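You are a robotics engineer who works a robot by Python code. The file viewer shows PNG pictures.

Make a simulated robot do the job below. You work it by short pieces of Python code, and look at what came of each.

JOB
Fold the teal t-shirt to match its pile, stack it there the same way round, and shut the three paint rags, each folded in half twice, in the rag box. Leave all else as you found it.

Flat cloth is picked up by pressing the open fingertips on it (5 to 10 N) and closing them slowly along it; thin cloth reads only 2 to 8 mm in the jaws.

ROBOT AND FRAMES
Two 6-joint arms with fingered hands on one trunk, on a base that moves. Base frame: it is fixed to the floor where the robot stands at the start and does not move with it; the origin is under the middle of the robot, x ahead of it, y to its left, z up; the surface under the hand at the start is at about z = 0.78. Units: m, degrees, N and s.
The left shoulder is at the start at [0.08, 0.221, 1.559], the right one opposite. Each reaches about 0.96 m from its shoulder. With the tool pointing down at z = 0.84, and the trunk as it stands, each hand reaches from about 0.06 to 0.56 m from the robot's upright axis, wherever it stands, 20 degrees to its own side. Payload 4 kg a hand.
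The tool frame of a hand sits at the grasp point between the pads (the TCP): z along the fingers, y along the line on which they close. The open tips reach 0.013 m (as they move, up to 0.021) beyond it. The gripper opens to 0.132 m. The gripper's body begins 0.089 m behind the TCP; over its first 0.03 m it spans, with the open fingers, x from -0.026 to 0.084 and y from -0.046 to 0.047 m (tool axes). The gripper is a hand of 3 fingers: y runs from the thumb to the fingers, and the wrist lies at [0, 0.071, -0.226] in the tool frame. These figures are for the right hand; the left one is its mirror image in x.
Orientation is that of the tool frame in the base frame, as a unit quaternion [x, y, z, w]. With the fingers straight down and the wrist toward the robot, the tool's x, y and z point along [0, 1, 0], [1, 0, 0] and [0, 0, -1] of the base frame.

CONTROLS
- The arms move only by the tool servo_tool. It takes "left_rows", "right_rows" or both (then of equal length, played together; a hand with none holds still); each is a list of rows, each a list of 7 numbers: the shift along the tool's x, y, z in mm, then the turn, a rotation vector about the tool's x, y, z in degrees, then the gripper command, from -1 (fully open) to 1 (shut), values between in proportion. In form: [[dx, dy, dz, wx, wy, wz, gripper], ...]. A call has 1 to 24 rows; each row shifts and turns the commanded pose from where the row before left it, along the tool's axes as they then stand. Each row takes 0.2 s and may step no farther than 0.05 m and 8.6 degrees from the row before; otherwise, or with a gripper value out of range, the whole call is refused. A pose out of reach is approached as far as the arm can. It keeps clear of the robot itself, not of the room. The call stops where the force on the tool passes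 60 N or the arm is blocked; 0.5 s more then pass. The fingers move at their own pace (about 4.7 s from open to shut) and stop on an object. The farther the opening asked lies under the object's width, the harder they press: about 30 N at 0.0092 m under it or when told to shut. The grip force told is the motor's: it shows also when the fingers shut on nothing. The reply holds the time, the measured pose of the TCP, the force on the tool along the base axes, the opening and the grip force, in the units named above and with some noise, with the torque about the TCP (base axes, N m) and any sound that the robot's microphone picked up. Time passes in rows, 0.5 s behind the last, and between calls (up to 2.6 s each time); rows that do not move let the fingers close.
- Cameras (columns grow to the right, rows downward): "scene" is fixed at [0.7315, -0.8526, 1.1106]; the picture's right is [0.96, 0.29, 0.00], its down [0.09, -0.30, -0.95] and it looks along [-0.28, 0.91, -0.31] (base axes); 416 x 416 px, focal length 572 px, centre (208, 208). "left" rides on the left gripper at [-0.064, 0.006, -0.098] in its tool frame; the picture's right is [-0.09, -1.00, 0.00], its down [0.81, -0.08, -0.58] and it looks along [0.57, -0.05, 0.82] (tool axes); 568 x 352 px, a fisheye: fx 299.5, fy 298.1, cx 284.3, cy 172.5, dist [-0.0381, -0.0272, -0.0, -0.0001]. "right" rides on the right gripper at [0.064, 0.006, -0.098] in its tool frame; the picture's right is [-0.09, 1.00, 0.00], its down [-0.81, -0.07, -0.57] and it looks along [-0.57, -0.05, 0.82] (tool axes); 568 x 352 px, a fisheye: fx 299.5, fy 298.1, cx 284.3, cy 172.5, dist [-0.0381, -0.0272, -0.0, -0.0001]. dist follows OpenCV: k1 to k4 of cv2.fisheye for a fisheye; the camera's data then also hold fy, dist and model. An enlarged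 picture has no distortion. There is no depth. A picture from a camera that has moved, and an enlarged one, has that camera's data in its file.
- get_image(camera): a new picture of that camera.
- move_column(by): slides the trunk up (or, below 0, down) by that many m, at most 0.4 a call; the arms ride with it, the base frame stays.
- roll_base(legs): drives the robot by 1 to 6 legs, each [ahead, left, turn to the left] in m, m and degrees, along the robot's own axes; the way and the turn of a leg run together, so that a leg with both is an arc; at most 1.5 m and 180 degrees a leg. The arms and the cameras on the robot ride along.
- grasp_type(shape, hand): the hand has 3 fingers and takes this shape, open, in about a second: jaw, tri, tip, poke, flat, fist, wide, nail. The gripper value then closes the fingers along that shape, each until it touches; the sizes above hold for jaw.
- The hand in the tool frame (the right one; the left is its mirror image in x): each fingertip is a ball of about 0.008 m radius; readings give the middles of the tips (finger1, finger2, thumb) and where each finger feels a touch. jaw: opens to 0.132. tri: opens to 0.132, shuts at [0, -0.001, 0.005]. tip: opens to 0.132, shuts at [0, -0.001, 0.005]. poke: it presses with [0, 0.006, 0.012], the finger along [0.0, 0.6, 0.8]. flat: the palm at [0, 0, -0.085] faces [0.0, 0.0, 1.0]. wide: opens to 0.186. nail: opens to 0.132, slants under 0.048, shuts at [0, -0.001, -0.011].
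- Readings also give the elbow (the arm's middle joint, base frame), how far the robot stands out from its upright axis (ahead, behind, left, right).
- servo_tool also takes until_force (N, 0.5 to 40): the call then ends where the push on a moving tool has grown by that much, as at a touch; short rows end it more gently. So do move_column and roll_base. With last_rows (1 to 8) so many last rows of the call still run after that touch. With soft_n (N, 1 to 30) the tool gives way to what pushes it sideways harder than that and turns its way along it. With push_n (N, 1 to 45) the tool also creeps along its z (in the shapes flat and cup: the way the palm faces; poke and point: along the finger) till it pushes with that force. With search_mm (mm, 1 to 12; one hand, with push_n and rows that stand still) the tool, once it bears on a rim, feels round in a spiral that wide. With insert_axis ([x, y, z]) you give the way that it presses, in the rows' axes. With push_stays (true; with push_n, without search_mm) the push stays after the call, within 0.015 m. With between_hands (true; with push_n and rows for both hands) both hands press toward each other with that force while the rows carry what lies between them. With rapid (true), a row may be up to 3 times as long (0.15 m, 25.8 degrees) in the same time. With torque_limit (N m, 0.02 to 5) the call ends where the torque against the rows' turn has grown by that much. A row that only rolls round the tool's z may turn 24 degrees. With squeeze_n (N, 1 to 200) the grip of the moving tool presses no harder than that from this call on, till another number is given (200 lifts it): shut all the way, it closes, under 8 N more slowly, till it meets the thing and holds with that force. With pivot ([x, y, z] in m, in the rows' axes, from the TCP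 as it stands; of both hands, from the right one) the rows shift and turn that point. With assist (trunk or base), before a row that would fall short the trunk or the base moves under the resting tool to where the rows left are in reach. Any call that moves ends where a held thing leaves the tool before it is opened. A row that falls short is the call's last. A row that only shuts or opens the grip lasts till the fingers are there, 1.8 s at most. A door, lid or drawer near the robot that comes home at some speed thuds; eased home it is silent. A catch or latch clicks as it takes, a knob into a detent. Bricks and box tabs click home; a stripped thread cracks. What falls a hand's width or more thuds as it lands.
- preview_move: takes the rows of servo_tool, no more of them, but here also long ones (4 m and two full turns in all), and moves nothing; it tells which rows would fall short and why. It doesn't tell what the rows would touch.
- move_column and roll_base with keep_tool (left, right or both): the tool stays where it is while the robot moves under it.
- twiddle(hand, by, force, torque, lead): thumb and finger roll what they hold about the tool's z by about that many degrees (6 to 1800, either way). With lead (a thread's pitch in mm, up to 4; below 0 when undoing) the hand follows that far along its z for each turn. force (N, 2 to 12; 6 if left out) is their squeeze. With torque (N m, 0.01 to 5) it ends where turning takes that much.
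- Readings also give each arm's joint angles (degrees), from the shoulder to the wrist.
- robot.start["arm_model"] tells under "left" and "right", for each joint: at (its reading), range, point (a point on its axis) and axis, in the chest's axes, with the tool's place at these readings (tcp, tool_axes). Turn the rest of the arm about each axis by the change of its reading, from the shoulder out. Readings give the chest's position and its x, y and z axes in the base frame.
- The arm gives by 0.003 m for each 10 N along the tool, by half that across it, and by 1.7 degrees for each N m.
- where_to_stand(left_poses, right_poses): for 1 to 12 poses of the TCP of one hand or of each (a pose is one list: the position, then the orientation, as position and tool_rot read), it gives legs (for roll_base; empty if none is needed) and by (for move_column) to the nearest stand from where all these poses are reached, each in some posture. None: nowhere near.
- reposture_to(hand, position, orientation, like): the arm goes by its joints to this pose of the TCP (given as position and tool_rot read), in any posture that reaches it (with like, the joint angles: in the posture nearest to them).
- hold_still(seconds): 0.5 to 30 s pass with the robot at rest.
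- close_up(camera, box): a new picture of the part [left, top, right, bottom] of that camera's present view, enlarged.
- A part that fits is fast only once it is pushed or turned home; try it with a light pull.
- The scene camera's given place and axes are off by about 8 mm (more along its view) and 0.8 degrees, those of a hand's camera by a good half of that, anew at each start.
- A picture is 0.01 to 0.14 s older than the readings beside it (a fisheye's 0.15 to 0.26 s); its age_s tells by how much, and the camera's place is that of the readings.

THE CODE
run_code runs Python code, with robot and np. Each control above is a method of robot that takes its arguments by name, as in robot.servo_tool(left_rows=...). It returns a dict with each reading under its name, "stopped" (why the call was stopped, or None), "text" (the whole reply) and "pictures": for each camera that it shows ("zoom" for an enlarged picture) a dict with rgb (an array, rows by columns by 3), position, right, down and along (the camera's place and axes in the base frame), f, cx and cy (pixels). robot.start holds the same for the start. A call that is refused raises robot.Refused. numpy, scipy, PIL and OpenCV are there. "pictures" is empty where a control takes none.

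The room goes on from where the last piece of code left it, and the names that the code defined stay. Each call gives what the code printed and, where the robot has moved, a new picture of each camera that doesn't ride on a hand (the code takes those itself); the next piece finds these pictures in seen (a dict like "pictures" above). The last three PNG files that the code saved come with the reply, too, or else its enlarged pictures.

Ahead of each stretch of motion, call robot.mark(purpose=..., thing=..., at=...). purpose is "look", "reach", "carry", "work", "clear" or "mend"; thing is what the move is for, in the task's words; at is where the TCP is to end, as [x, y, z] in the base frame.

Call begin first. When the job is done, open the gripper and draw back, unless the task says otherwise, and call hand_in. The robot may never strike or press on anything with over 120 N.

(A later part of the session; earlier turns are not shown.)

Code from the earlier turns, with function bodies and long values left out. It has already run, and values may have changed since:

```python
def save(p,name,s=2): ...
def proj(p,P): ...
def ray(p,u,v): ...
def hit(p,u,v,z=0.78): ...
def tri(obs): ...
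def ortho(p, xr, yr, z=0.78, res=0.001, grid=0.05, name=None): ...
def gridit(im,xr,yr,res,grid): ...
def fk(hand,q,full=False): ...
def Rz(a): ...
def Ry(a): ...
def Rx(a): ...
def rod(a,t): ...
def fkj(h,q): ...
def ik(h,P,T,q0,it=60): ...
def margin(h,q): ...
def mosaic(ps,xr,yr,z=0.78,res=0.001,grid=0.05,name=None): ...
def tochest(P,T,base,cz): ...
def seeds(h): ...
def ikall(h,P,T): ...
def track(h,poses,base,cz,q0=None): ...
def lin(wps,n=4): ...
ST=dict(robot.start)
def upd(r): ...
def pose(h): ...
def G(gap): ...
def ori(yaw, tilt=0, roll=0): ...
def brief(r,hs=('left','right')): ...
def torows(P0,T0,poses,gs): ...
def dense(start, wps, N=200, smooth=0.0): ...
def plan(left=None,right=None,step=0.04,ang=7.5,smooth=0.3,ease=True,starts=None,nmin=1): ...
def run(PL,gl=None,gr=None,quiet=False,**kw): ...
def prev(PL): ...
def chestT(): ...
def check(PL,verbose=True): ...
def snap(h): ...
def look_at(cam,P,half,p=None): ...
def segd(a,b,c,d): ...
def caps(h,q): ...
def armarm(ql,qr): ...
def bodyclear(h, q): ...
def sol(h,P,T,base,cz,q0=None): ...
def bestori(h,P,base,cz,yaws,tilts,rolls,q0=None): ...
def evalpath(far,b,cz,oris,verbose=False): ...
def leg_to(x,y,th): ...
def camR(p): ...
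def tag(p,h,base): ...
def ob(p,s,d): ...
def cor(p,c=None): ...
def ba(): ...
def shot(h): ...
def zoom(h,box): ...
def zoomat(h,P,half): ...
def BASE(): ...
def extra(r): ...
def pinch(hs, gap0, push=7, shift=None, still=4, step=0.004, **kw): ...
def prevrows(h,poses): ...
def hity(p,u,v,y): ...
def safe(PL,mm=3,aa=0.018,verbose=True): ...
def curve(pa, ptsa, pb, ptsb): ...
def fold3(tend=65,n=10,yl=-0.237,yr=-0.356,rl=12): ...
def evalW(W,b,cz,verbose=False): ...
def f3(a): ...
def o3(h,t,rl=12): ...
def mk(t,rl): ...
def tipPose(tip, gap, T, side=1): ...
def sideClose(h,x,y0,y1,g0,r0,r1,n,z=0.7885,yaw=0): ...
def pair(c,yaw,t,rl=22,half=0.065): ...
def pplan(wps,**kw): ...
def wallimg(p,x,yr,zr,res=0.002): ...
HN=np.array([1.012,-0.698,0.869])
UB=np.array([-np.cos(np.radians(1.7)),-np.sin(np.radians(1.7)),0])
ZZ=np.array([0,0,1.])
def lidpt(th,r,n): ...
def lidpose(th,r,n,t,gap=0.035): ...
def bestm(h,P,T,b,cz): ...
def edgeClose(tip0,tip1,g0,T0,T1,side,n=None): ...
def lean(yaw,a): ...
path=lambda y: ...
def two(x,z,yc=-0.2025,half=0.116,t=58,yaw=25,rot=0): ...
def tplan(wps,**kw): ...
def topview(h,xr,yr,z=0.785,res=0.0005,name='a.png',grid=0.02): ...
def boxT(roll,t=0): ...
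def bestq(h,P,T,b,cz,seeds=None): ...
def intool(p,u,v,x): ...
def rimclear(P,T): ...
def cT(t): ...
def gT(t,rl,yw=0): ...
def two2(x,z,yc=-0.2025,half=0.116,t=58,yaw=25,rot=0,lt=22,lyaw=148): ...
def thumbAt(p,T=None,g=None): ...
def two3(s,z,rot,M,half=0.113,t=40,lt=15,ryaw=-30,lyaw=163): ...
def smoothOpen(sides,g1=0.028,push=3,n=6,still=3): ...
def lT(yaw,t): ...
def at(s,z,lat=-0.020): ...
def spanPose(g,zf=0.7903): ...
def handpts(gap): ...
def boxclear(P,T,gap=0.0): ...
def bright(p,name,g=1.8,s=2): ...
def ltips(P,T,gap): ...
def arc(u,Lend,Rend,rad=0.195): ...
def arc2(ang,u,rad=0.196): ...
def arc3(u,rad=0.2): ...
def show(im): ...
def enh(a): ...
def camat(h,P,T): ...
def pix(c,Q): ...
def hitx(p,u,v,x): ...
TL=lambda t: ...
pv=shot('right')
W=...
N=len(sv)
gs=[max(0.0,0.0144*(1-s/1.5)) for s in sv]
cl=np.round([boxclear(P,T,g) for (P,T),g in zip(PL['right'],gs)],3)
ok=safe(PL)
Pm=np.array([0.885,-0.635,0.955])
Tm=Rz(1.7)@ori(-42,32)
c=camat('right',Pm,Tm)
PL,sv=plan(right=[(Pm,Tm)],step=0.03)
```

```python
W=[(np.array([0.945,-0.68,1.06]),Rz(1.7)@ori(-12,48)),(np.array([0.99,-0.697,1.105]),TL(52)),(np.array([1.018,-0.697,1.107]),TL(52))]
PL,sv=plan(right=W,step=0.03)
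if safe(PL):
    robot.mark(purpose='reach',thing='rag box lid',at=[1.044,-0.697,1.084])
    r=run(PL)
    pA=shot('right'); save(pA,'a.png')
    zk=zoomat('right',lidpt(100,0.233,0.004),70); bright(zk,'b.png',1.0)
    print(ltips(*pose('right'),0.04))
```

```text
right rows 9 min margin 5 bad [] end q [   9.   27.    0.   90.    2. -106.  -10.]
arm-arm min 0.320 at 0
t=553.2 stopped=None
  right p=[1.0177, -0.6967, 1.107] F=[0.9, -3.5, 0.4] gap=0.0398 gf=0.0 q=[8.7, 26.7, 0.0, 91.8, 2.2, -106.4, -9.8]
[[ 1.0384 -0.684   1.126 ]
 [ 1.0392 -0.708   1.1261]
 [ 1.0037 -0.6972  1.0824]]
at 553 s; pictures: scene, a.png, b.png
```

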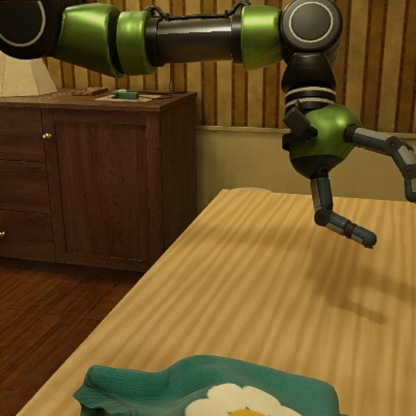

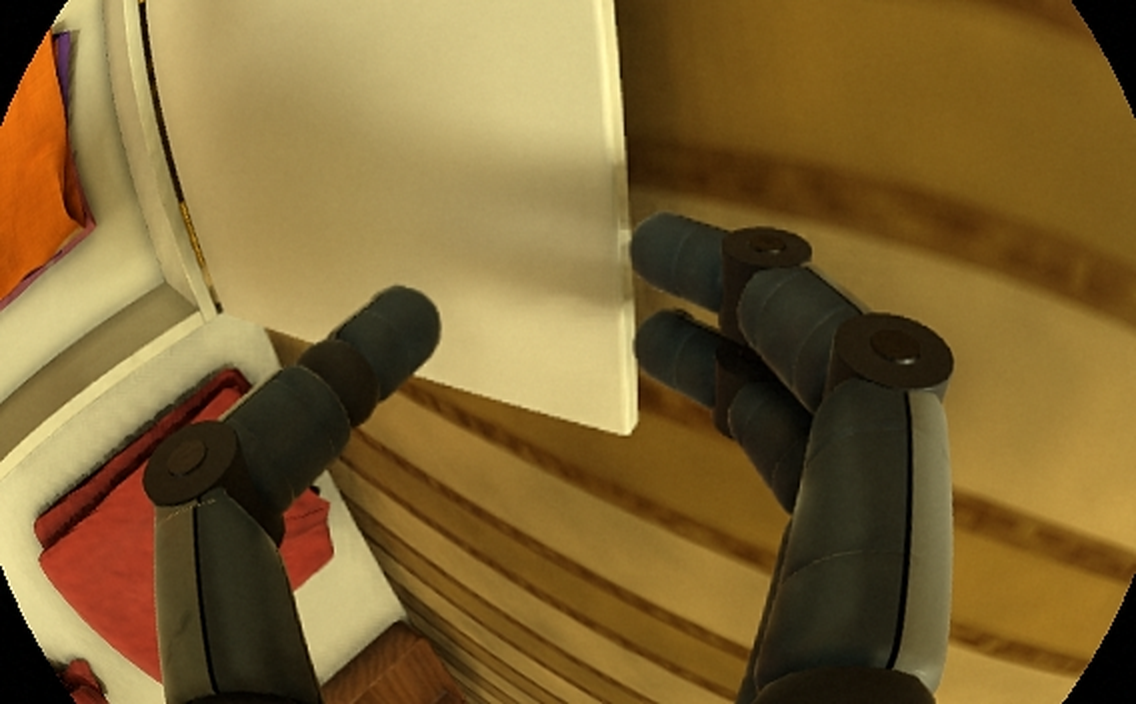

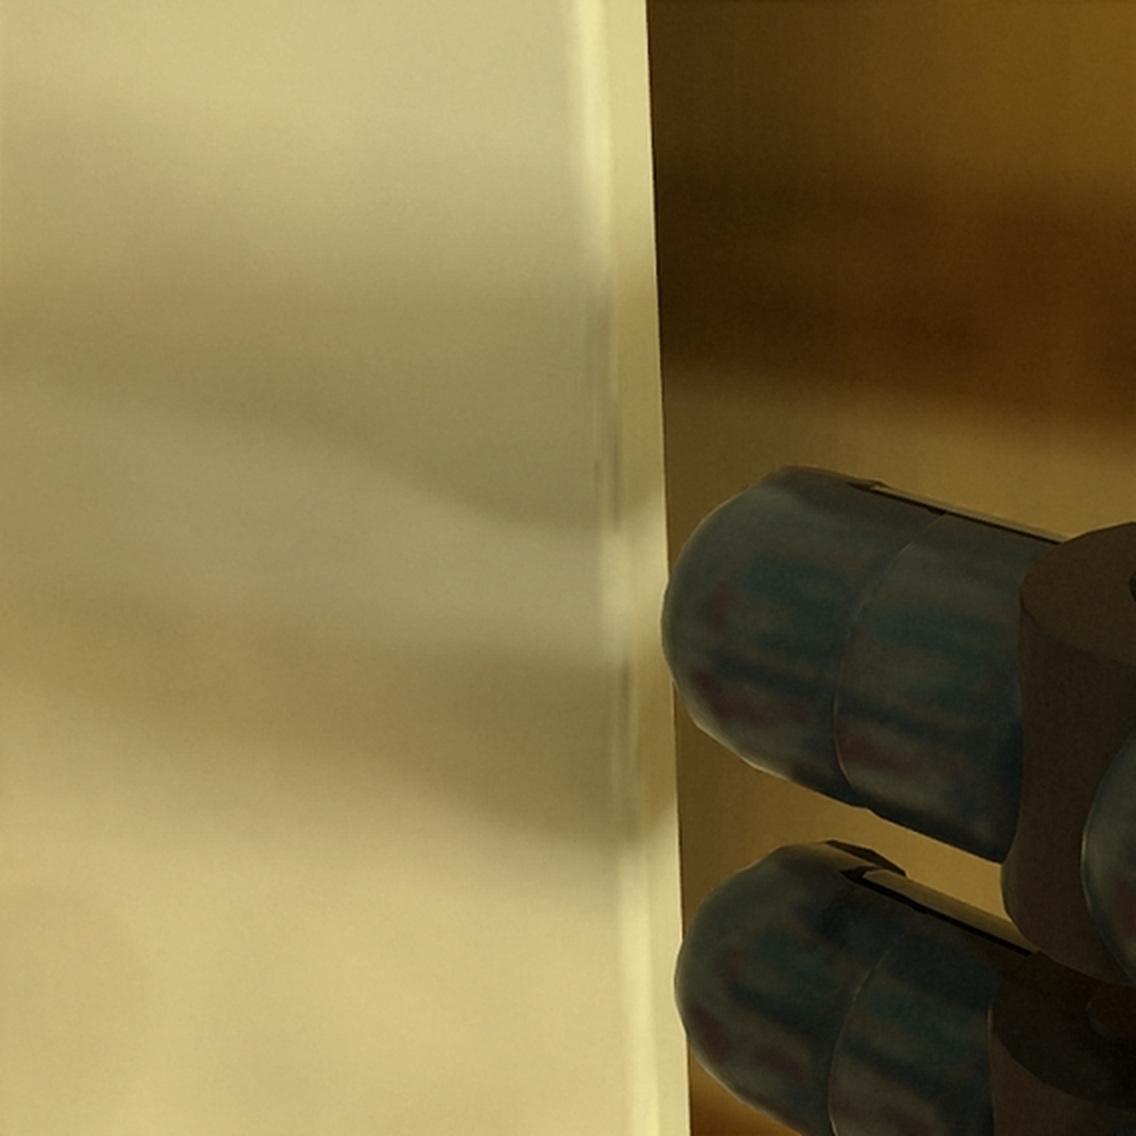

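```python
zl=zoom('right',[285,190,345,250]); bright(zl,'a.png',1.0)
print('corner',tri([(pv,1073/2,451/2),(pA,624/2,436/2)]))
for th in (98,99,100,101,102):
    print(th,[np.round(2*np.array(proj(zk,lidpt(th,0.233,n))),0).tolist() for n in (0,0.008)])
print(np.round(2*np.array(proj(zk,ltips(*pose('right'),0.04)[0])),0))
print(ST['right_fingertips'])
# hinge line check
for u,v in [(183,200),(218,310),(145,10)]: print(np.round(hit(pA,u/2,v/2,0.869),4))
```

```text
corner (array([ 1.052 , -0.7505,  1.106 ]), [0.0013617405916716444, 0.0013617405916720256])
98 [[471.0, 690.0], [530.0, 636.0]]
99 [[501.0, 662.0], [555.0, 610.0]]
100 [[529.0, 635.0], [579.0, 585.0]]
101 [[554.0, 609.0], [601.0, 560.0]]
102 [[578.0, 584.0], [621.0, 536.0]]
[794. 614.]
[[0.0116, 0.0283, 0.0039], [-0.0128, 0.0279, 0.0055], [0.0004, -0.0282, 0.004]]
[ 1.0187 -0.6936  0.869 ]
[ 1.0189 -0.7594  0.869 ]
[ 1.0159 -0.5847  0.869 ]
at 553 s; pictures: a.png
```

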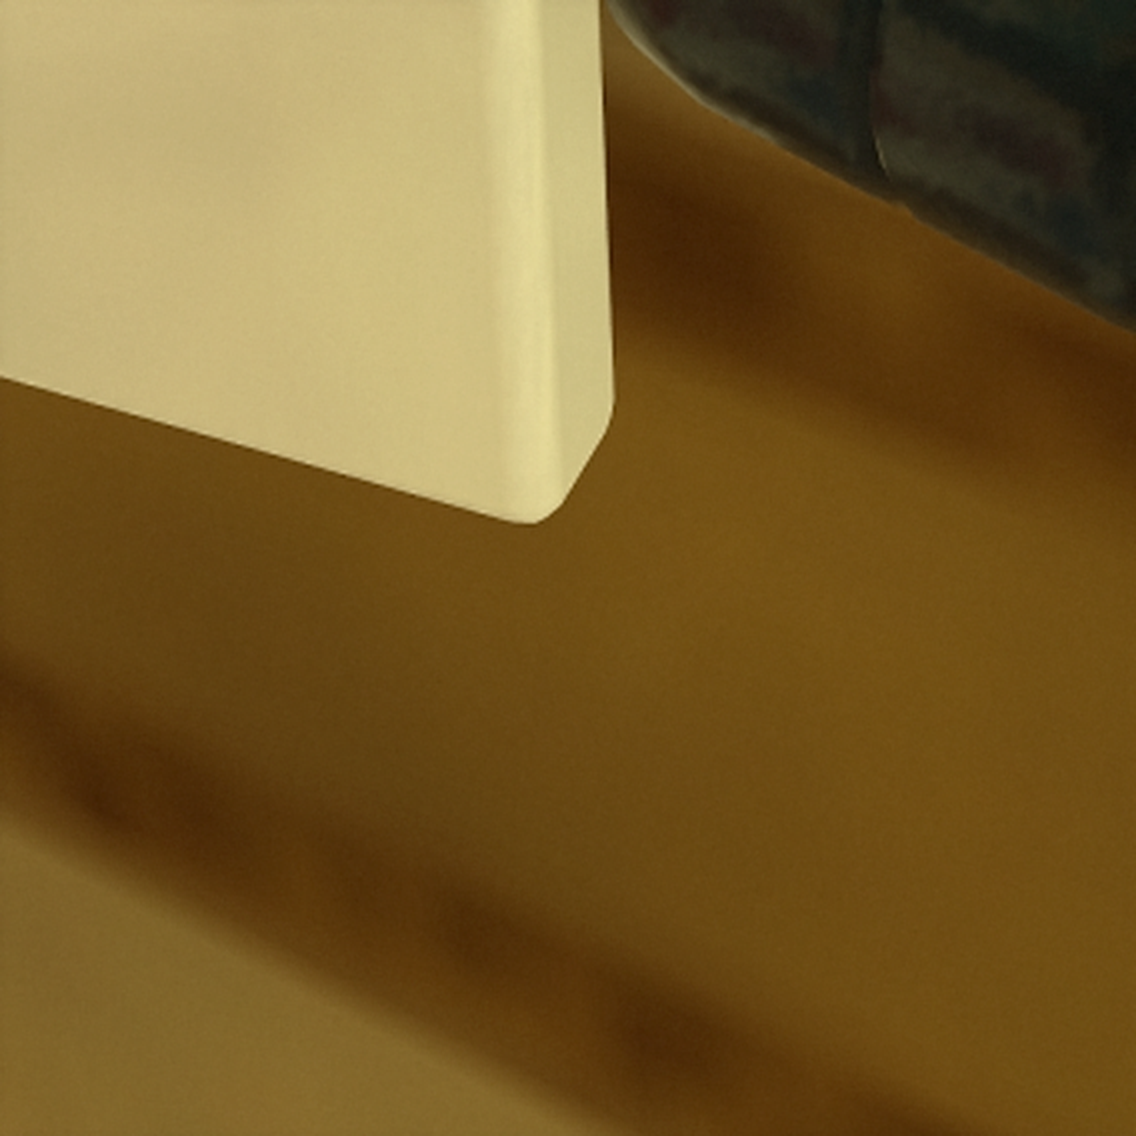

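```python
HN2=HN+np.array([0.004,0,0.004])
def lidpt2(th,r,n):
    a=np.radians(th); r=r+0.004; n=n-0.004
    return HN2+r*(UB*np.cos(a)+ZZ*np.sin(a))+n*(-UB*np.sin(a)+ZZ*np.cos(a))
print([np.round(2*np.array(proj(zk,lidpt2(100,0.233,n))),0).tolist() for n in (0,0.008)],np.round(lidpt2(100,0.233,0),4),np.round(lidpt2(100,0.233,0.008),4))
W=[tipPose([1.052,-0.696,1.126],0.04,TL(53),+1),tipPose([1.063,-0.696,1.122],0.04,TL(54),+1)]
PL,sv=plan(right=W,step=0.008)
if safe(PL):
    r=run(PL,until_force=4)
    pB=shot('right'); save(pB,'a.png')
    zm=zoomat('right',lidpt2(100,0.233,0.004),70); bright(zm,'b.png',1.2)
    print([np.round(2*np.array(proj(zm,lidpt2(100,0.233,n))),0).tolist() for n in (0,0.008)])
    print(ltips(*pose('right'),0.04))
```

```text
[[646.0, 659.0], [694.0, 606.0]] [ 1.0532 -0.6969  1.1071] [ 1.0611 -0.6967  1.1057]
right rows 5 min margin 10 bad [] end q [   8.   29.    0.   85.    3. -101.   -9.]
arm-arm min 0.322 at 4
t=554.9 stopped=None
  right p=[1.0434, -0.6973, 1.102] F=[1.4, -2.8, 0.7] gap=0.0398 gf=0.0 q=[8.4, 29.1, 0.0, 86.2, 2.6, -101.5, -9.0]
[[529.0, 623.0], [590.0, 550.0]]
[[ 1.0637 -0.6848  1.1217]
 [ 1.0643 -0.7088  1.1216]
 [ 1.0301 -0.6976  1.077 ]]
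at 555 s; pictures: scene, a.png, b.png
```

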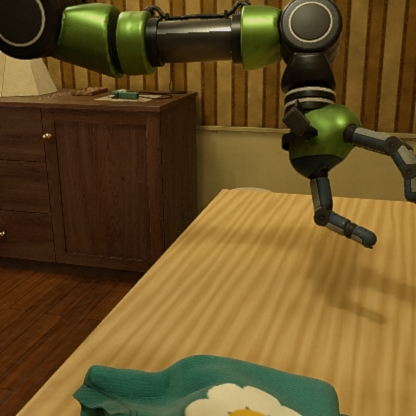

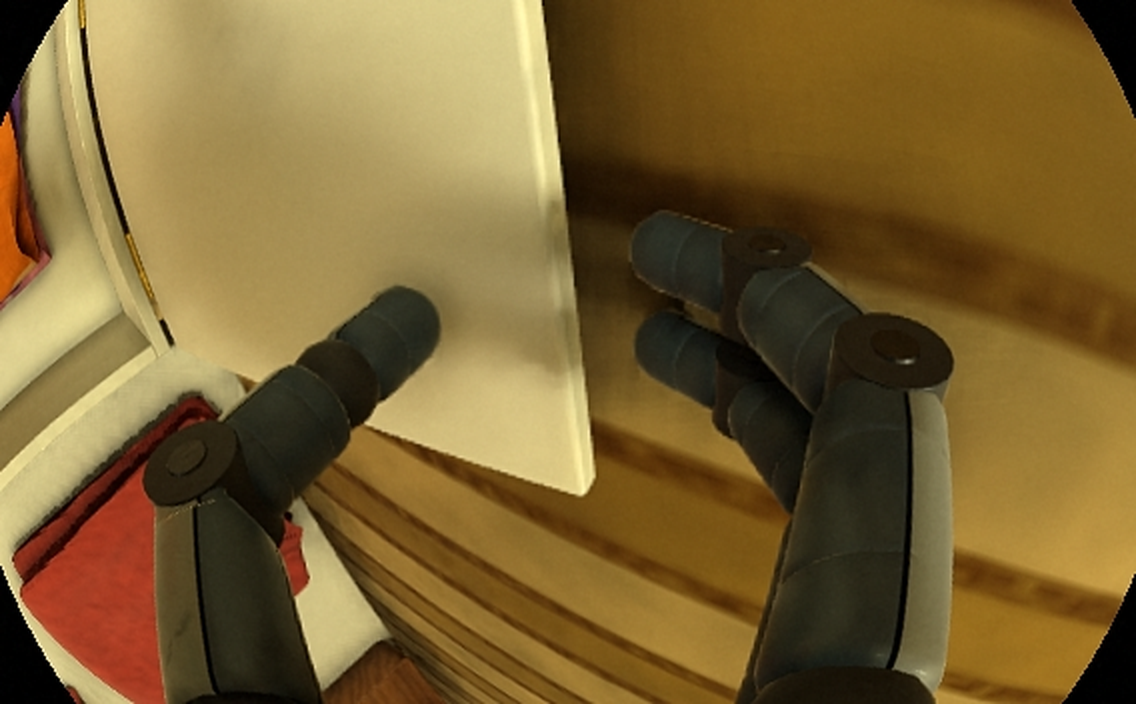

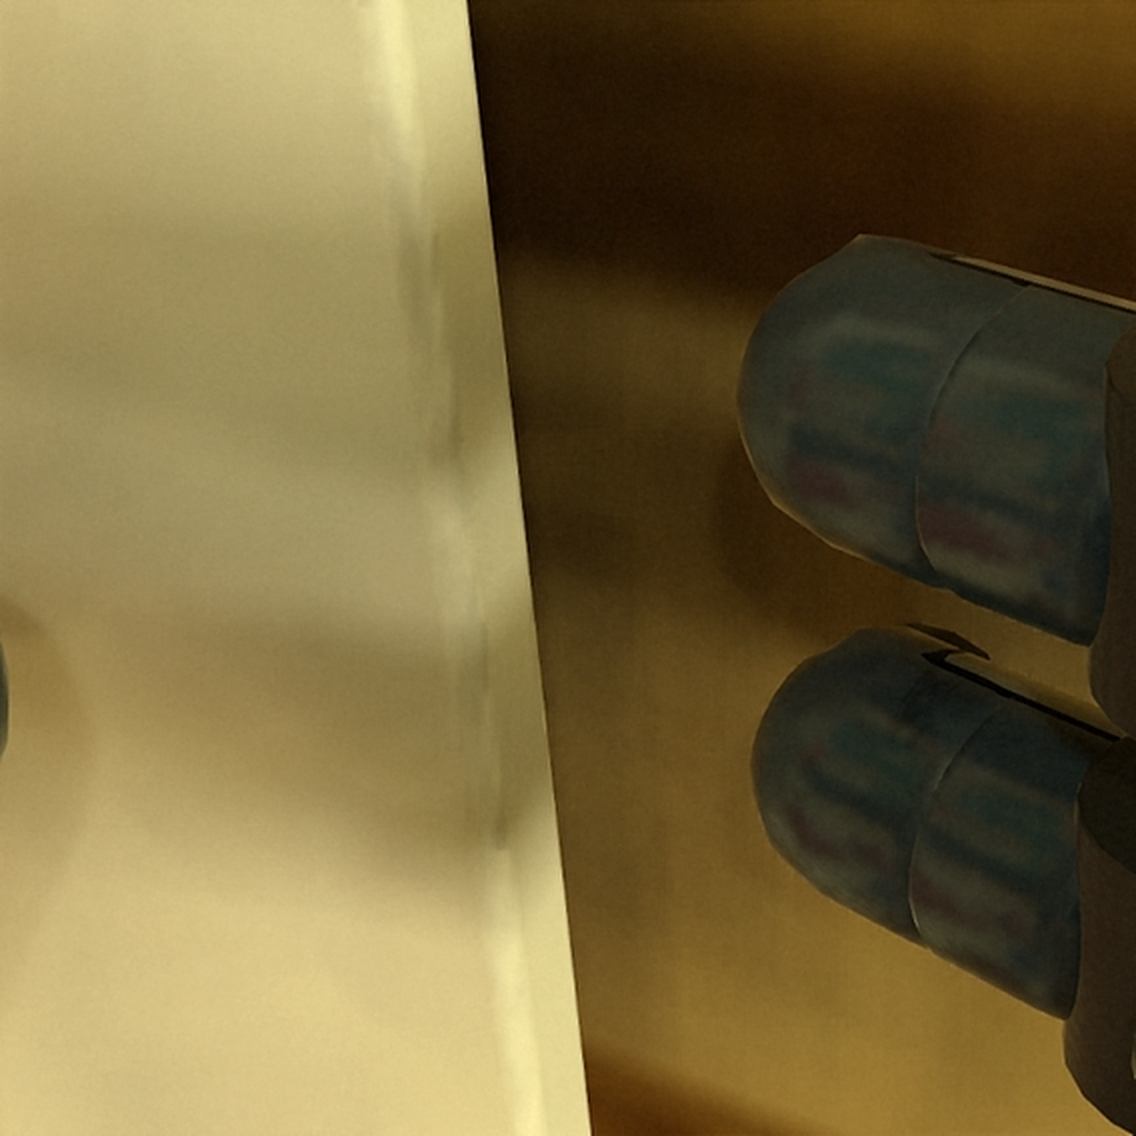

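```python
zn=zoom('right',[260,215,320,275])
print('back'); curve(zm,[(529/2,550/2)],zk,[(646/2,0),(690/2,1135/2)])
print('front'); curve(zm,[(470/2,623/2)],zk,[(597/2,0),(645/2,1135/2)])
print('corner',tri([(pA,624/2,436/2),(pB,582/2,496/2)]),tri([(pv,1073/2,451/2),(pB,582/2,496/2)]))
save(zn,'a.png')
for p_ in (zk,zm):
    print(np.round(p_['position'],4))
```

```text
back
[ 1.0411 -0.6843  1.1168] 0.0001
front
[ 1.0451 -0.6925  1.1103] 0.0007
corner (array([ 1.0481, -0.7481,  1.1082]), [0.00035926073100314183, 0.00035926073100306795]) (array([ 1.0505, -0.7495,  1.1058]), [0.001383113551639575, 0.0013831135516395889])
[ 0.9457 -0.6364  1.1783]
[ 0.9699 -0.6368  1.1716]
at 555 s; pictures: a.png
```

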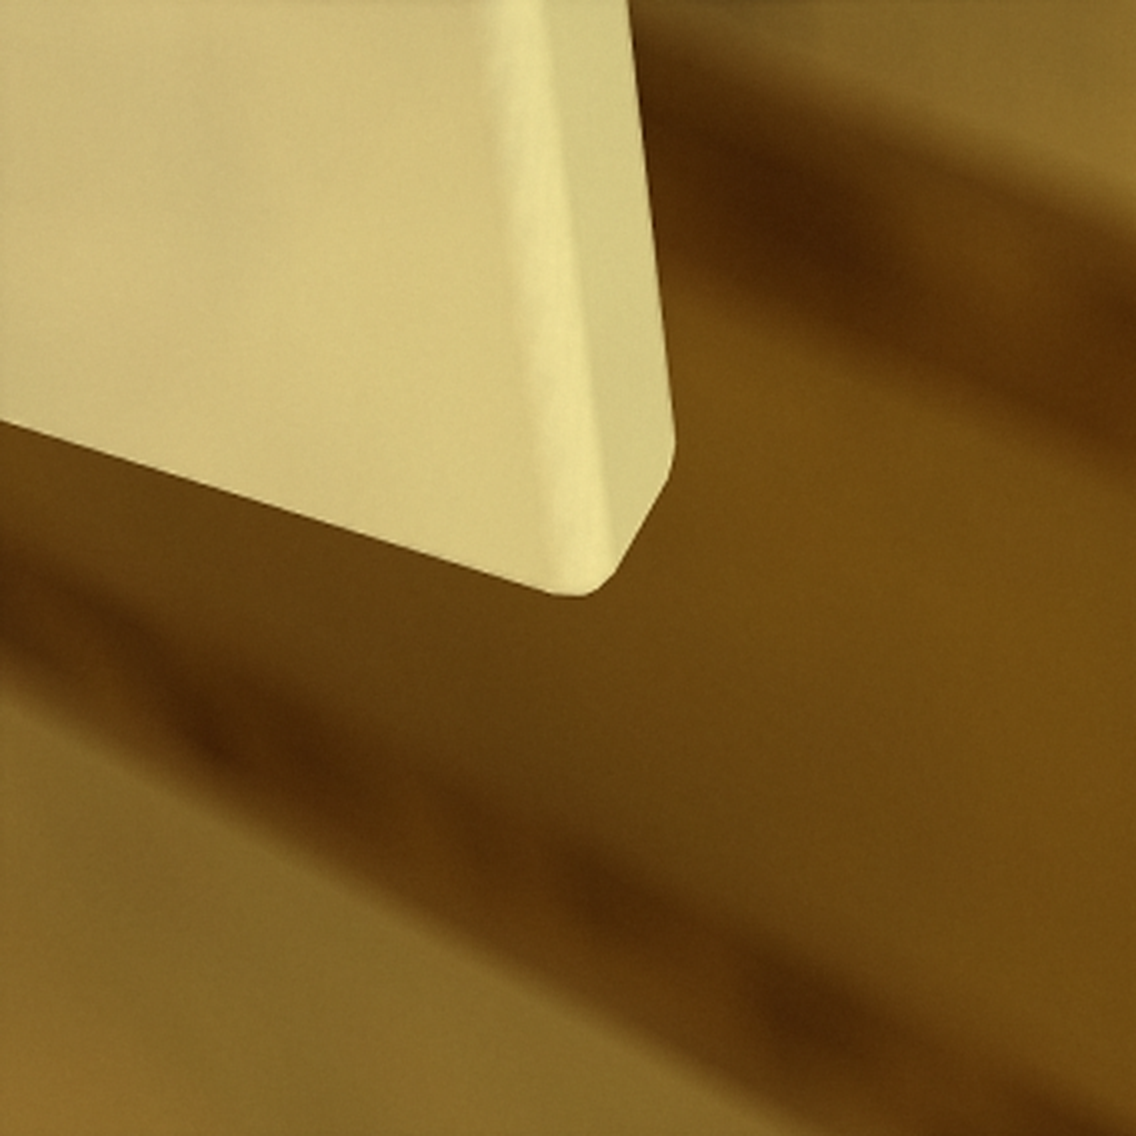

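```python
W=[tipPose([1.0645,-0.6967,1.107],0.04,TL(54),+1)]
PL,sv=plan(right=W,step=0.005)
r=run(PL,until_force=4)
save(shot('right'),'a.png'); print(ltips(*pose('right'),0.04), ST.get('right_touch'), np.round(lidpt2(98.7,0.234,0.016),4))
```

```text
t=556.3 stopped=None
  right p=[1.0445, -0.697, 1.0869] F=[1.6, -3.3, 1.3] gap=0.0398 gf=0.1 q=[8.3, 28.2, 0.0, 84.8, 2.3, -98.6, -9.1]
[[ 1.0646 -0.6845  1.1067]
 [ 1.0652 -0.7085  1.1068]
 [ 1.0314 -0.6974  1.0618]] [None, None, [-0.0001, -0.0187, -0.0001]] [ 1.0638 -0.6966  1.1064]
at 556 s; pictures: scene, a.png
```

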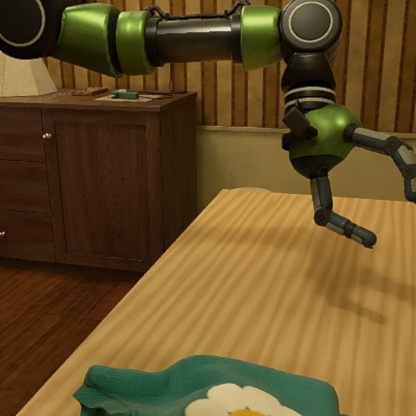

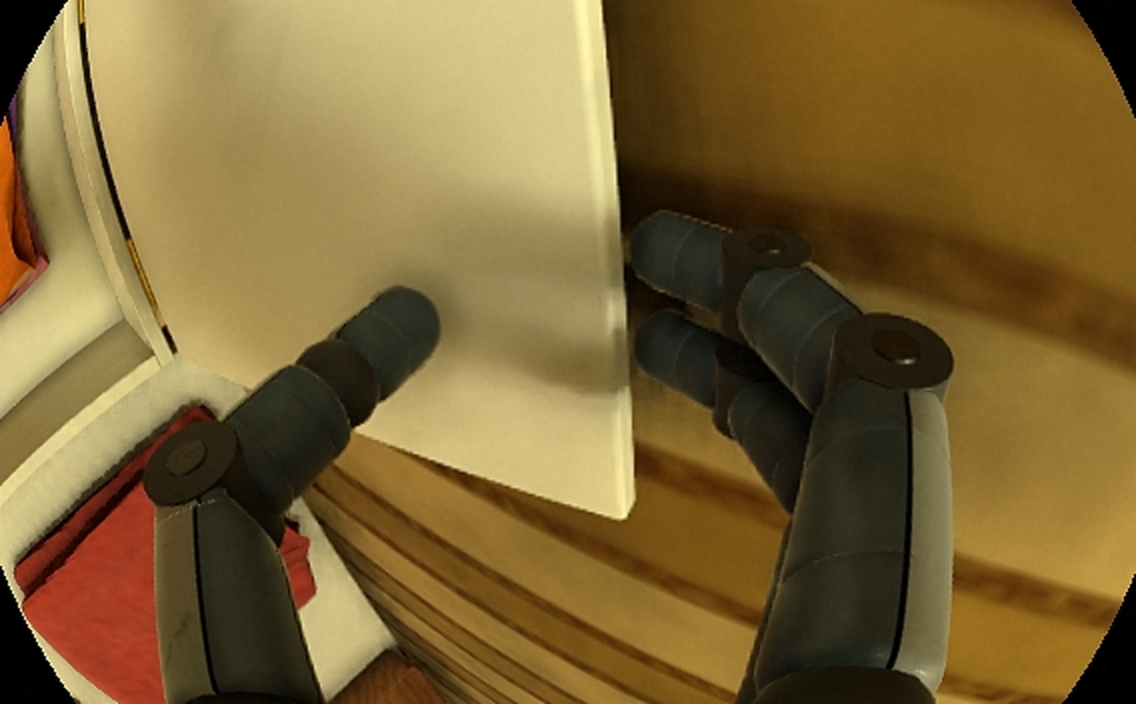

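```python
pC=shot('right'); print('corner',tri([(pA,624/2,436/2),(pB,582/2,496/2),(pC,623/2,520/2),(pv,1073/2,451/2)]))
ths=[97.5,95.5,93,90.5,88,85.5,83,80,77]; 
gps=list(np.interp(ths,[77,85,92,97.5],[0.028,0.029,0.036,0.04])); rs=list(np.interp(ths,[77,93,97.5],[0.232,0.231,0.233]))
PL={'right':[tipPose(lidpt2(t,r_,0.016),g,TL(54),+1) for t,r_,g in zip(ths,rs,gps)]}
def lidco(X,th):
    a=np.radians(th); d=X-HN2; return (round(float(d@(UB*np.cos(a)+ZZ*np.sin(a))-0.004),4),round(float(d@(-UB*np.sin(a)+ZZ*np.cos(a))+0.004),4))
print([lidco(ltips(P,T,g)[2],t) for (P,T),g,t in zip(PL['right'],gps,ths)])
if safe(PL):
    robot.mark(purpose='work',thing='rag box lid (shut)',at=[0.793,-0.705,0.886])
    r=run(PL,gr=[G(g) for g in gps])
    save(shot('right'),'a.png'); print([l for l in r['text'].split('\n') if 'touch' in l or 'sound' in l or 'heard' in l])
```

```text
corner (array([ 1.0501, -0.7499,  1.1059]), [0.0013765700298604586, 0.0008652031155779211, 0.0013783759152852292, 0.0019354697614145384])
[(0.1838, -0.0107), (0.1851, -0.0117), (0.1868, -0.0127), (0.19, -0.0133), (0.1935, -0.0136), (0.1969, -0.0135), (0.1989, -0.0145), (0.201, -0.0159), (0.2031, -0.0172)]
right rows 9 min margin 9 bad [] end q [  10.   17.    0.  103.    3. -106.  -11.]
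arm-arm min 0.322 at 0
t=558.6 stopped=None
  right p=[0.9588, -0.6999, 1.0904] F=[1.3, -3.2, 0.7] gap=0.0281 gf=0.0 q=[10.4, 16.7, 0.0, 103.4, 3.2, -106.5, -11.1]
[]
at 559 s; pictures: scene, a.png
```

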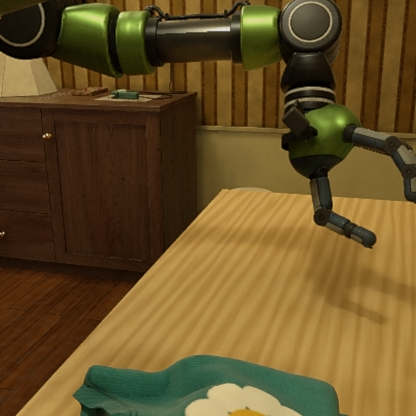

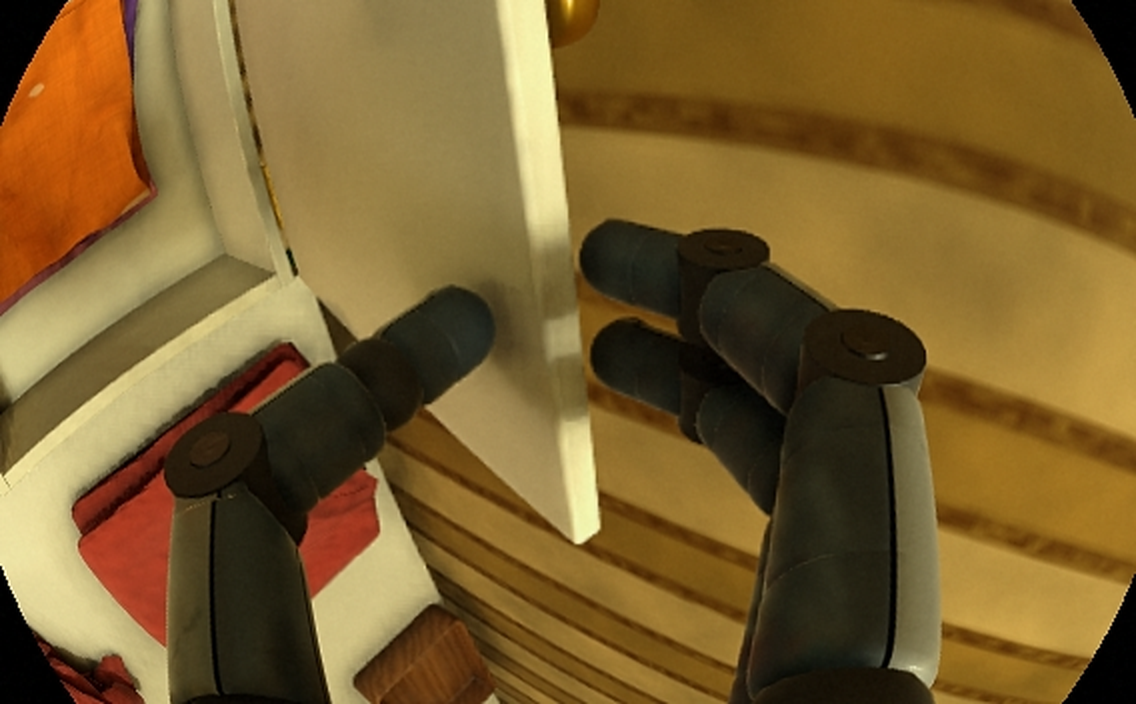

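```python
ths=[74.5,71,66.5,61.5,56,50.5,45,39.5,34,28.5,23.5,19,15,12,10]
rs=np.interp(ths,[10,15,30,45,60,77],[0.224,0.223,0.221,0.219,0.213,0.203]); ns=np.interp(ths,[10,60,77],[-0.009,-0.010,-0.0165]); ts=np.interp(ths,[10,40,77],[60,56,54]); gps=np.interp(ths,[10,40,77],[0.032,0.028,0.028])
PL={'right':[tipPose(lidpt2(t,r_,n_),g,TL(tl),-1) for t,r_,n_,tl,g in zip(ths,rs,ns,ts,gps)]}
print([lidco(ltips(P,T,g)[0],t) for (P,T),g,t in zip(PL['right'],gps,ths)])
if safe(PL):
    r=run(PL,gr=[G(g) for g in gps])
    pD=shot('right'); save(pD,'a.png'); print(r['text'][-600:])
    zo=zoomat('right',ltips(*pose('right'),0.032)[2],70); bright(zo,'b.png',1.2)
```

```text
[(0.2312, 0.0195), (0.2312, 0.0223), (0.231, 0.0257), (0.2307, 0.0293), (0.2295, 0.0315), (0.2279, 0.0328), (0.2262, 0.0337), (0.223, 0.0344), (0.2201, 0.0353), (0.2171, 0.036), (0.2142, 0.0363), (0.2116, 0.0364), (0.2093, 0.0362), (0.2077, 0.036), (0.2066, 0.0358)]
right rows 15 min margin 9 bad [] end q [ 18. -14.   0. 107.   7. -74. -20.]
arm-arm min 0.295 at 14
t=562.2 stopped=None
  right p=[0.7979, -0.7054, 0.9227] F=[1.7, -3.5, -0.1] gap=0.0313 gf=0.0 q=[17.9, -14.6, 0.0, 107.4, 6.8, -73.8, -20.5]
right_shape: jaw
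right_fingertips: [[0.0121, 0.0217, 0.0049], [-0.0127, 0.0218, 0.0052], [-0.0001, -0.0221, 0.0025]]
right_touch: [-, -, [0.0006, -0.0146, -0.0003]]
right_joint angles: [17.9, -14.6, 0.0, 107.4, 6.8, -73.8, -20.5]
right_elbow: [0.31, -0.604, 1.118]
right joints allow a turn about the tool's z of: [200.0, -130.0]
trunk travel left (down, up): [-0.743, 0.097]
robot x, y, heading: [0.2846, -0.3978, -0.1]
stands out: [0.54, 0.29, 0.32, 0.36]
chest position: [0.2867, -0.4008, 1.4907]
chest axes: [[1.0, -0.0005, -0.0011], [0.0005, 1.0, 0.0002], [0.0011, -0.0002, 1.0]]
stops so far: 1
at 562 s; pictures: scene, a.png, b.png
```

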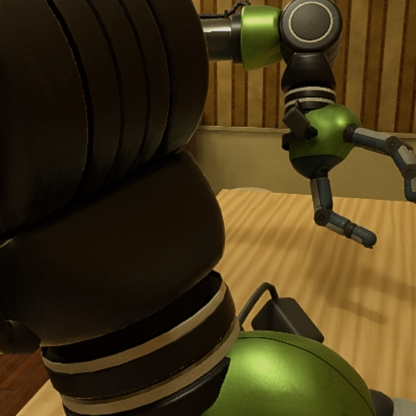

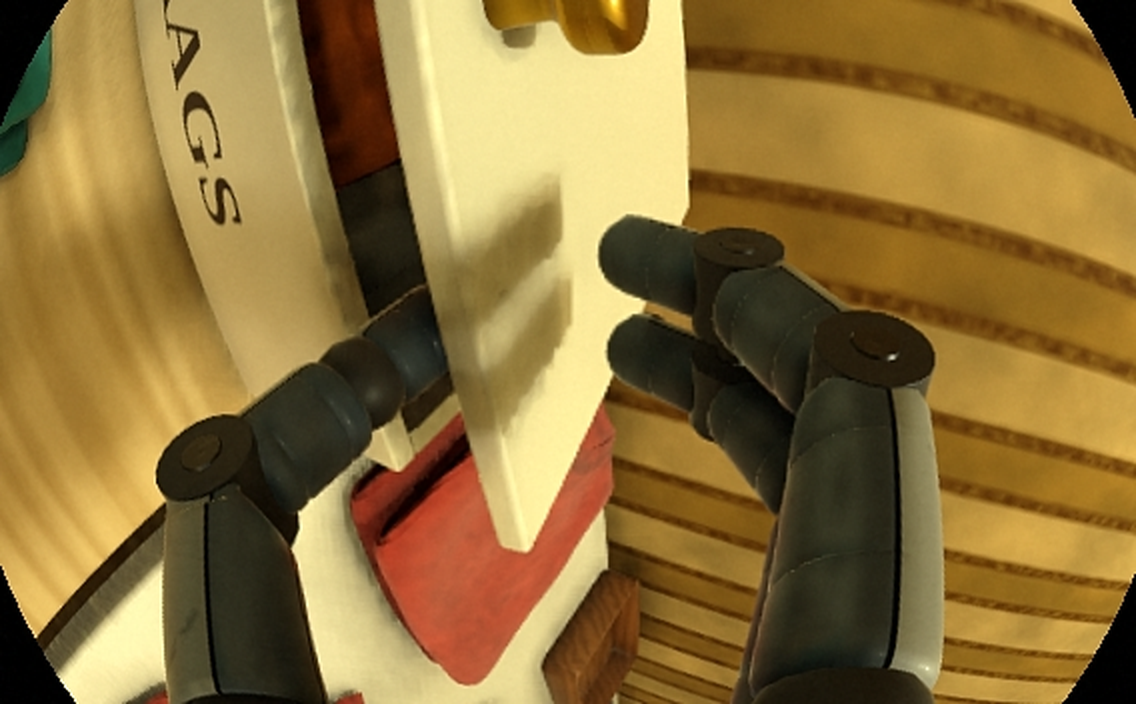

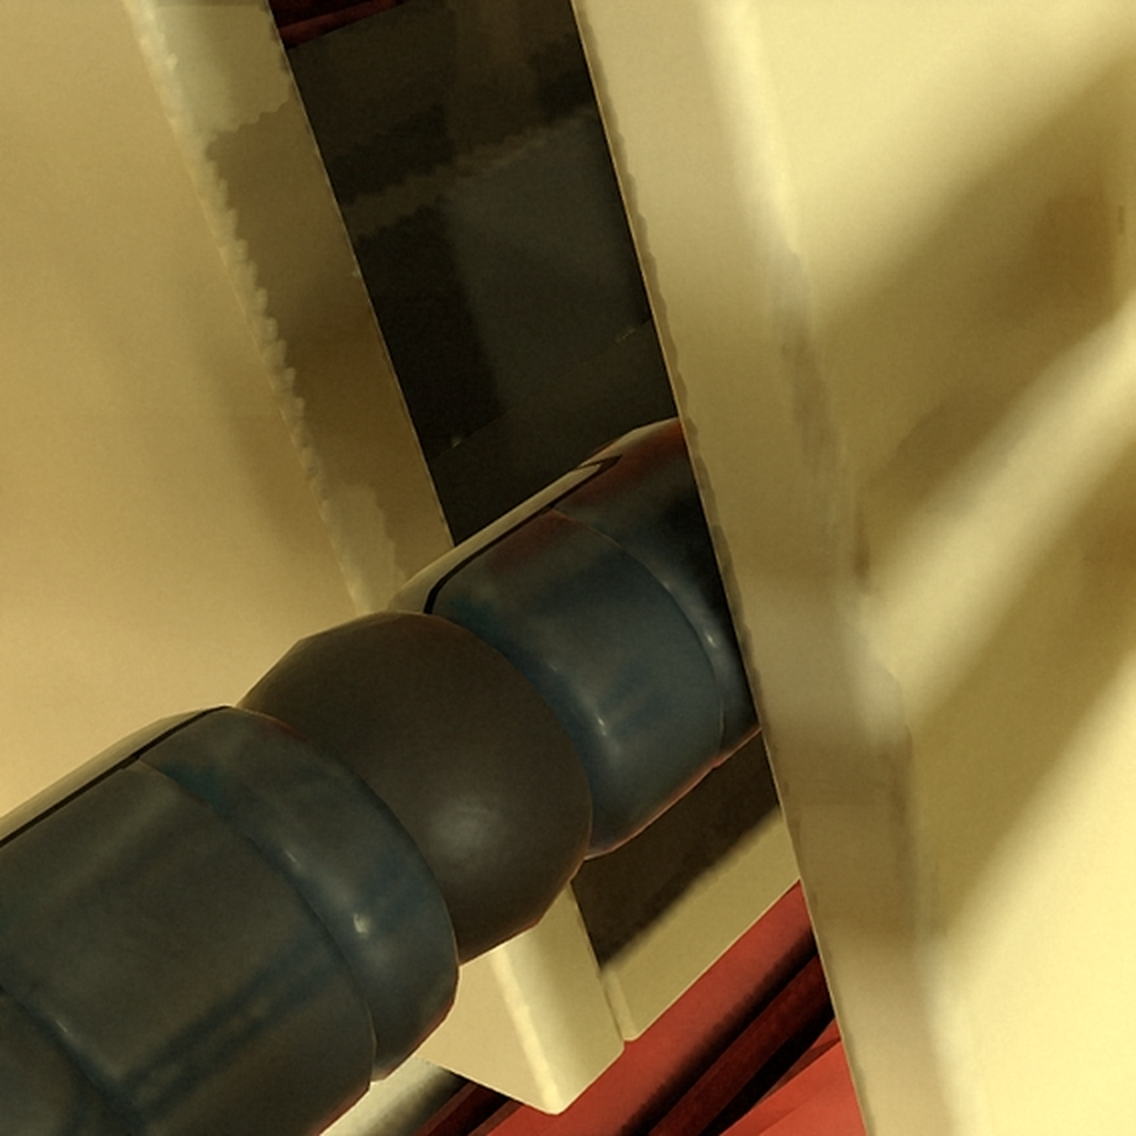

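```python
P,T=pose('right'); th_c=P+T@np.array(ST['right_fingertips'][2]); tc=P+T@np.array([0.0006,-0.0146,-0.0003]); print('thumb',np.round(th_c,4),'touch',np.round(tc,4))
for a in np.arange(9,11.6,0.5): print(a,lidco(tc,a))
a=10.0; nrm=-UB*np.sin(np.radians(a))+ZZ*np.cos(np.radians(a))
for u,v in [(575,0),(680,420),(762,730),(865,1135)]:
    w=ray(zo,u/2,v/2); o=np.array(zo['position']); X=o+w*((tc-o)@nrm)/(w@nrm); print('lip',np.round(X,4),lidco(X,a))
for u,v in [(150,30),(262,300),(355,590),(545,1100)]:
    X=hit(zo,u/2,v/2,0.8685); print('wall',np.round(X,4),lidco(X,0))
for u,v in [(272,0),(455,545),(622,1040)]:
    X=hit(zo,u/2,v/2,0.869); print('wall in',np.round(X,4),lidco(X,0))
```

```text
thumb [ 0.789  -0.7058  0.9023] touch [ 0.7903 -0.7051  0.9102]
9.0 (0.2248, 0.0054)
9.5 (0.2248, 0.0034)
10.0 (0.2248, 0.0014)
10.5 (0.2248, -0.0006)
11.0 (0.2247, -0.0026)
11.5 (0.2247, -0.0046)
lip [ 0.7856 -0.6707  0.9109] (0.2286, 0.0014)
lip [ 0.7859 -0.692   0.9109] (0.2289, 0.0014)
lip [ 0.7865 -0.7117  0.9109] (0.2289, 0.0014)
lip [ 0.7872 -0.7443  0.911 ] (0.2291, 0.0014)
wall [ 0.7925 -0.6777  0.8685] (0.2188, -0.0005)
wall [ 0.7937 -0.6952  0.8685] (0.2181, -0.0005)
wall [ 0.7932 -0.7165  0.8685] (0.2193, -0.0005)
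wall [ 0.7943 -0.7661  0.8685] (0.2196, -0.0005)
wall in [ 0.8007 -0.6784  0.869 ] (0.2106, -0.0)
wall in [ 0.8016 -0.7175  0.869 ] (0.2109, -0.0)
wall in [ 0.8028 -0.7667  0.869 ] (0.2111, -0.0)
at 562 s; pictures: none, as the robot has not moved
```

```python
W=[tipPose(lidpt2(t,r_,-0.007),0.0313,TL(60),-1) for t,r_ in [(8.8,0.2255),(7.4,0.2268),(6,0.2278),(4.6,0.2285),(3.3,0.2288),(2.2,0.2288),(1.2,0.2288),(0.4,0.2288),(-0.3,0.229),(-1.0,0.2295)]]
PL={'right':W}
if safe(PL):
    r=run(PL,until_force=6)
    print([l for l in r['text'].split('\n') if 'touch' in l or 'sound' in l or 'hear' in l or 'thud' in l or 'click' in l])
    save(shot('right'),'a.png')
```

```text
right rows 10 min margin 41 bad [] end q [ 18. -14.   0. 100.   7. -67. -22.]
arm-arm min 0.294 at 3
t=564.7 stopped=stopped in row 10 (right hand): the force on the tool changed by as much as was asked; the commanded pose now lies on the row's line, as far along as the tool got
  right p=[0.7903, -0.705, 0.8931] F=[-1.0, -3.5, 7.0] gap=0.0294 gf=0.0 q=[18.4, -15.1, 0.0, 102.8, 7.3, -68.7, -21.7]
['right_touch: [-, -, [0.0048, -0.0188, 0.0096]]']
at 565 s; pictures: scene, a.png
```

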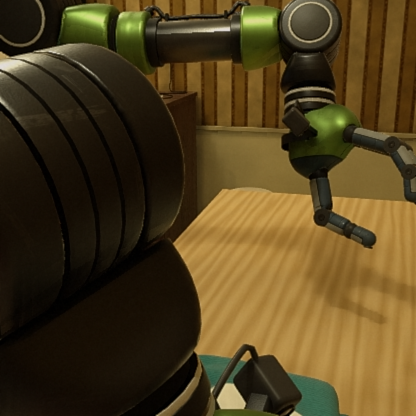

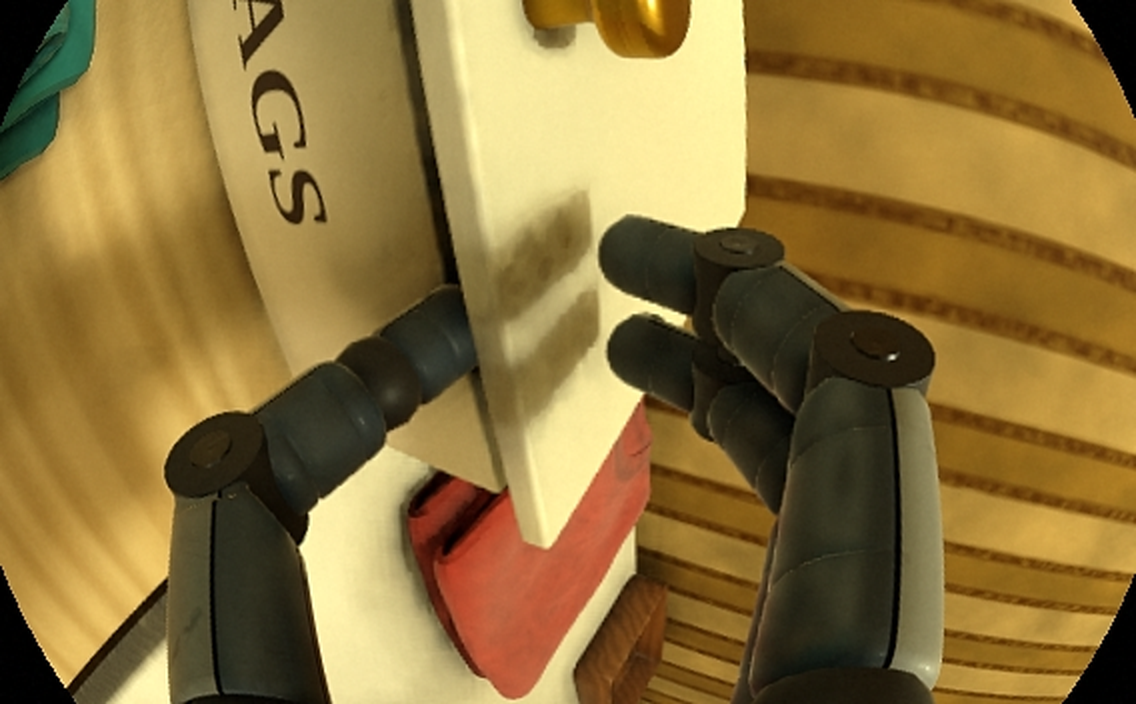

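```python
P,T=pose('right')
PL={'right':[(P+np.array(d),T) for d in ([-0.002,0,0.001],[-0.004,0,0.0],[-0.004,0,-0.003],[-0.004,0,-0.006],[-0.004,0,-0.009],[-0.004,0,-0.012],[-0.005,0,-0.015])]}
r=run(PL,until_force=5)
print([l for l in r['text'].split('\n') if 'touch' in l or 'sound' in l or 'hear' in l or 'thud' in l or 'click' in l])
save(shot('right'),'a.png'); zo=zoomat('right',ltips(*pose('right'),0.032)[2],80); bright(zo,'b.png',1.2)
```

```text
t=566.1 stopped=stopped in row 5 (right hand): the force on the tool changed by as much as was asked; the commanded pose now lies on the row's line, as far along as the tool got
  right p=[0.7897, -0.7056, 0.8925] F=[1.2, -3.5, 0.7] gap=0.0363 gf=0.0 q=[18.5, -15.4, 0.0, 103.0, 7.3, -68.5, -21.9]
['heard: thud']
at 566 s; pictures: scene, a.png, b.png
```

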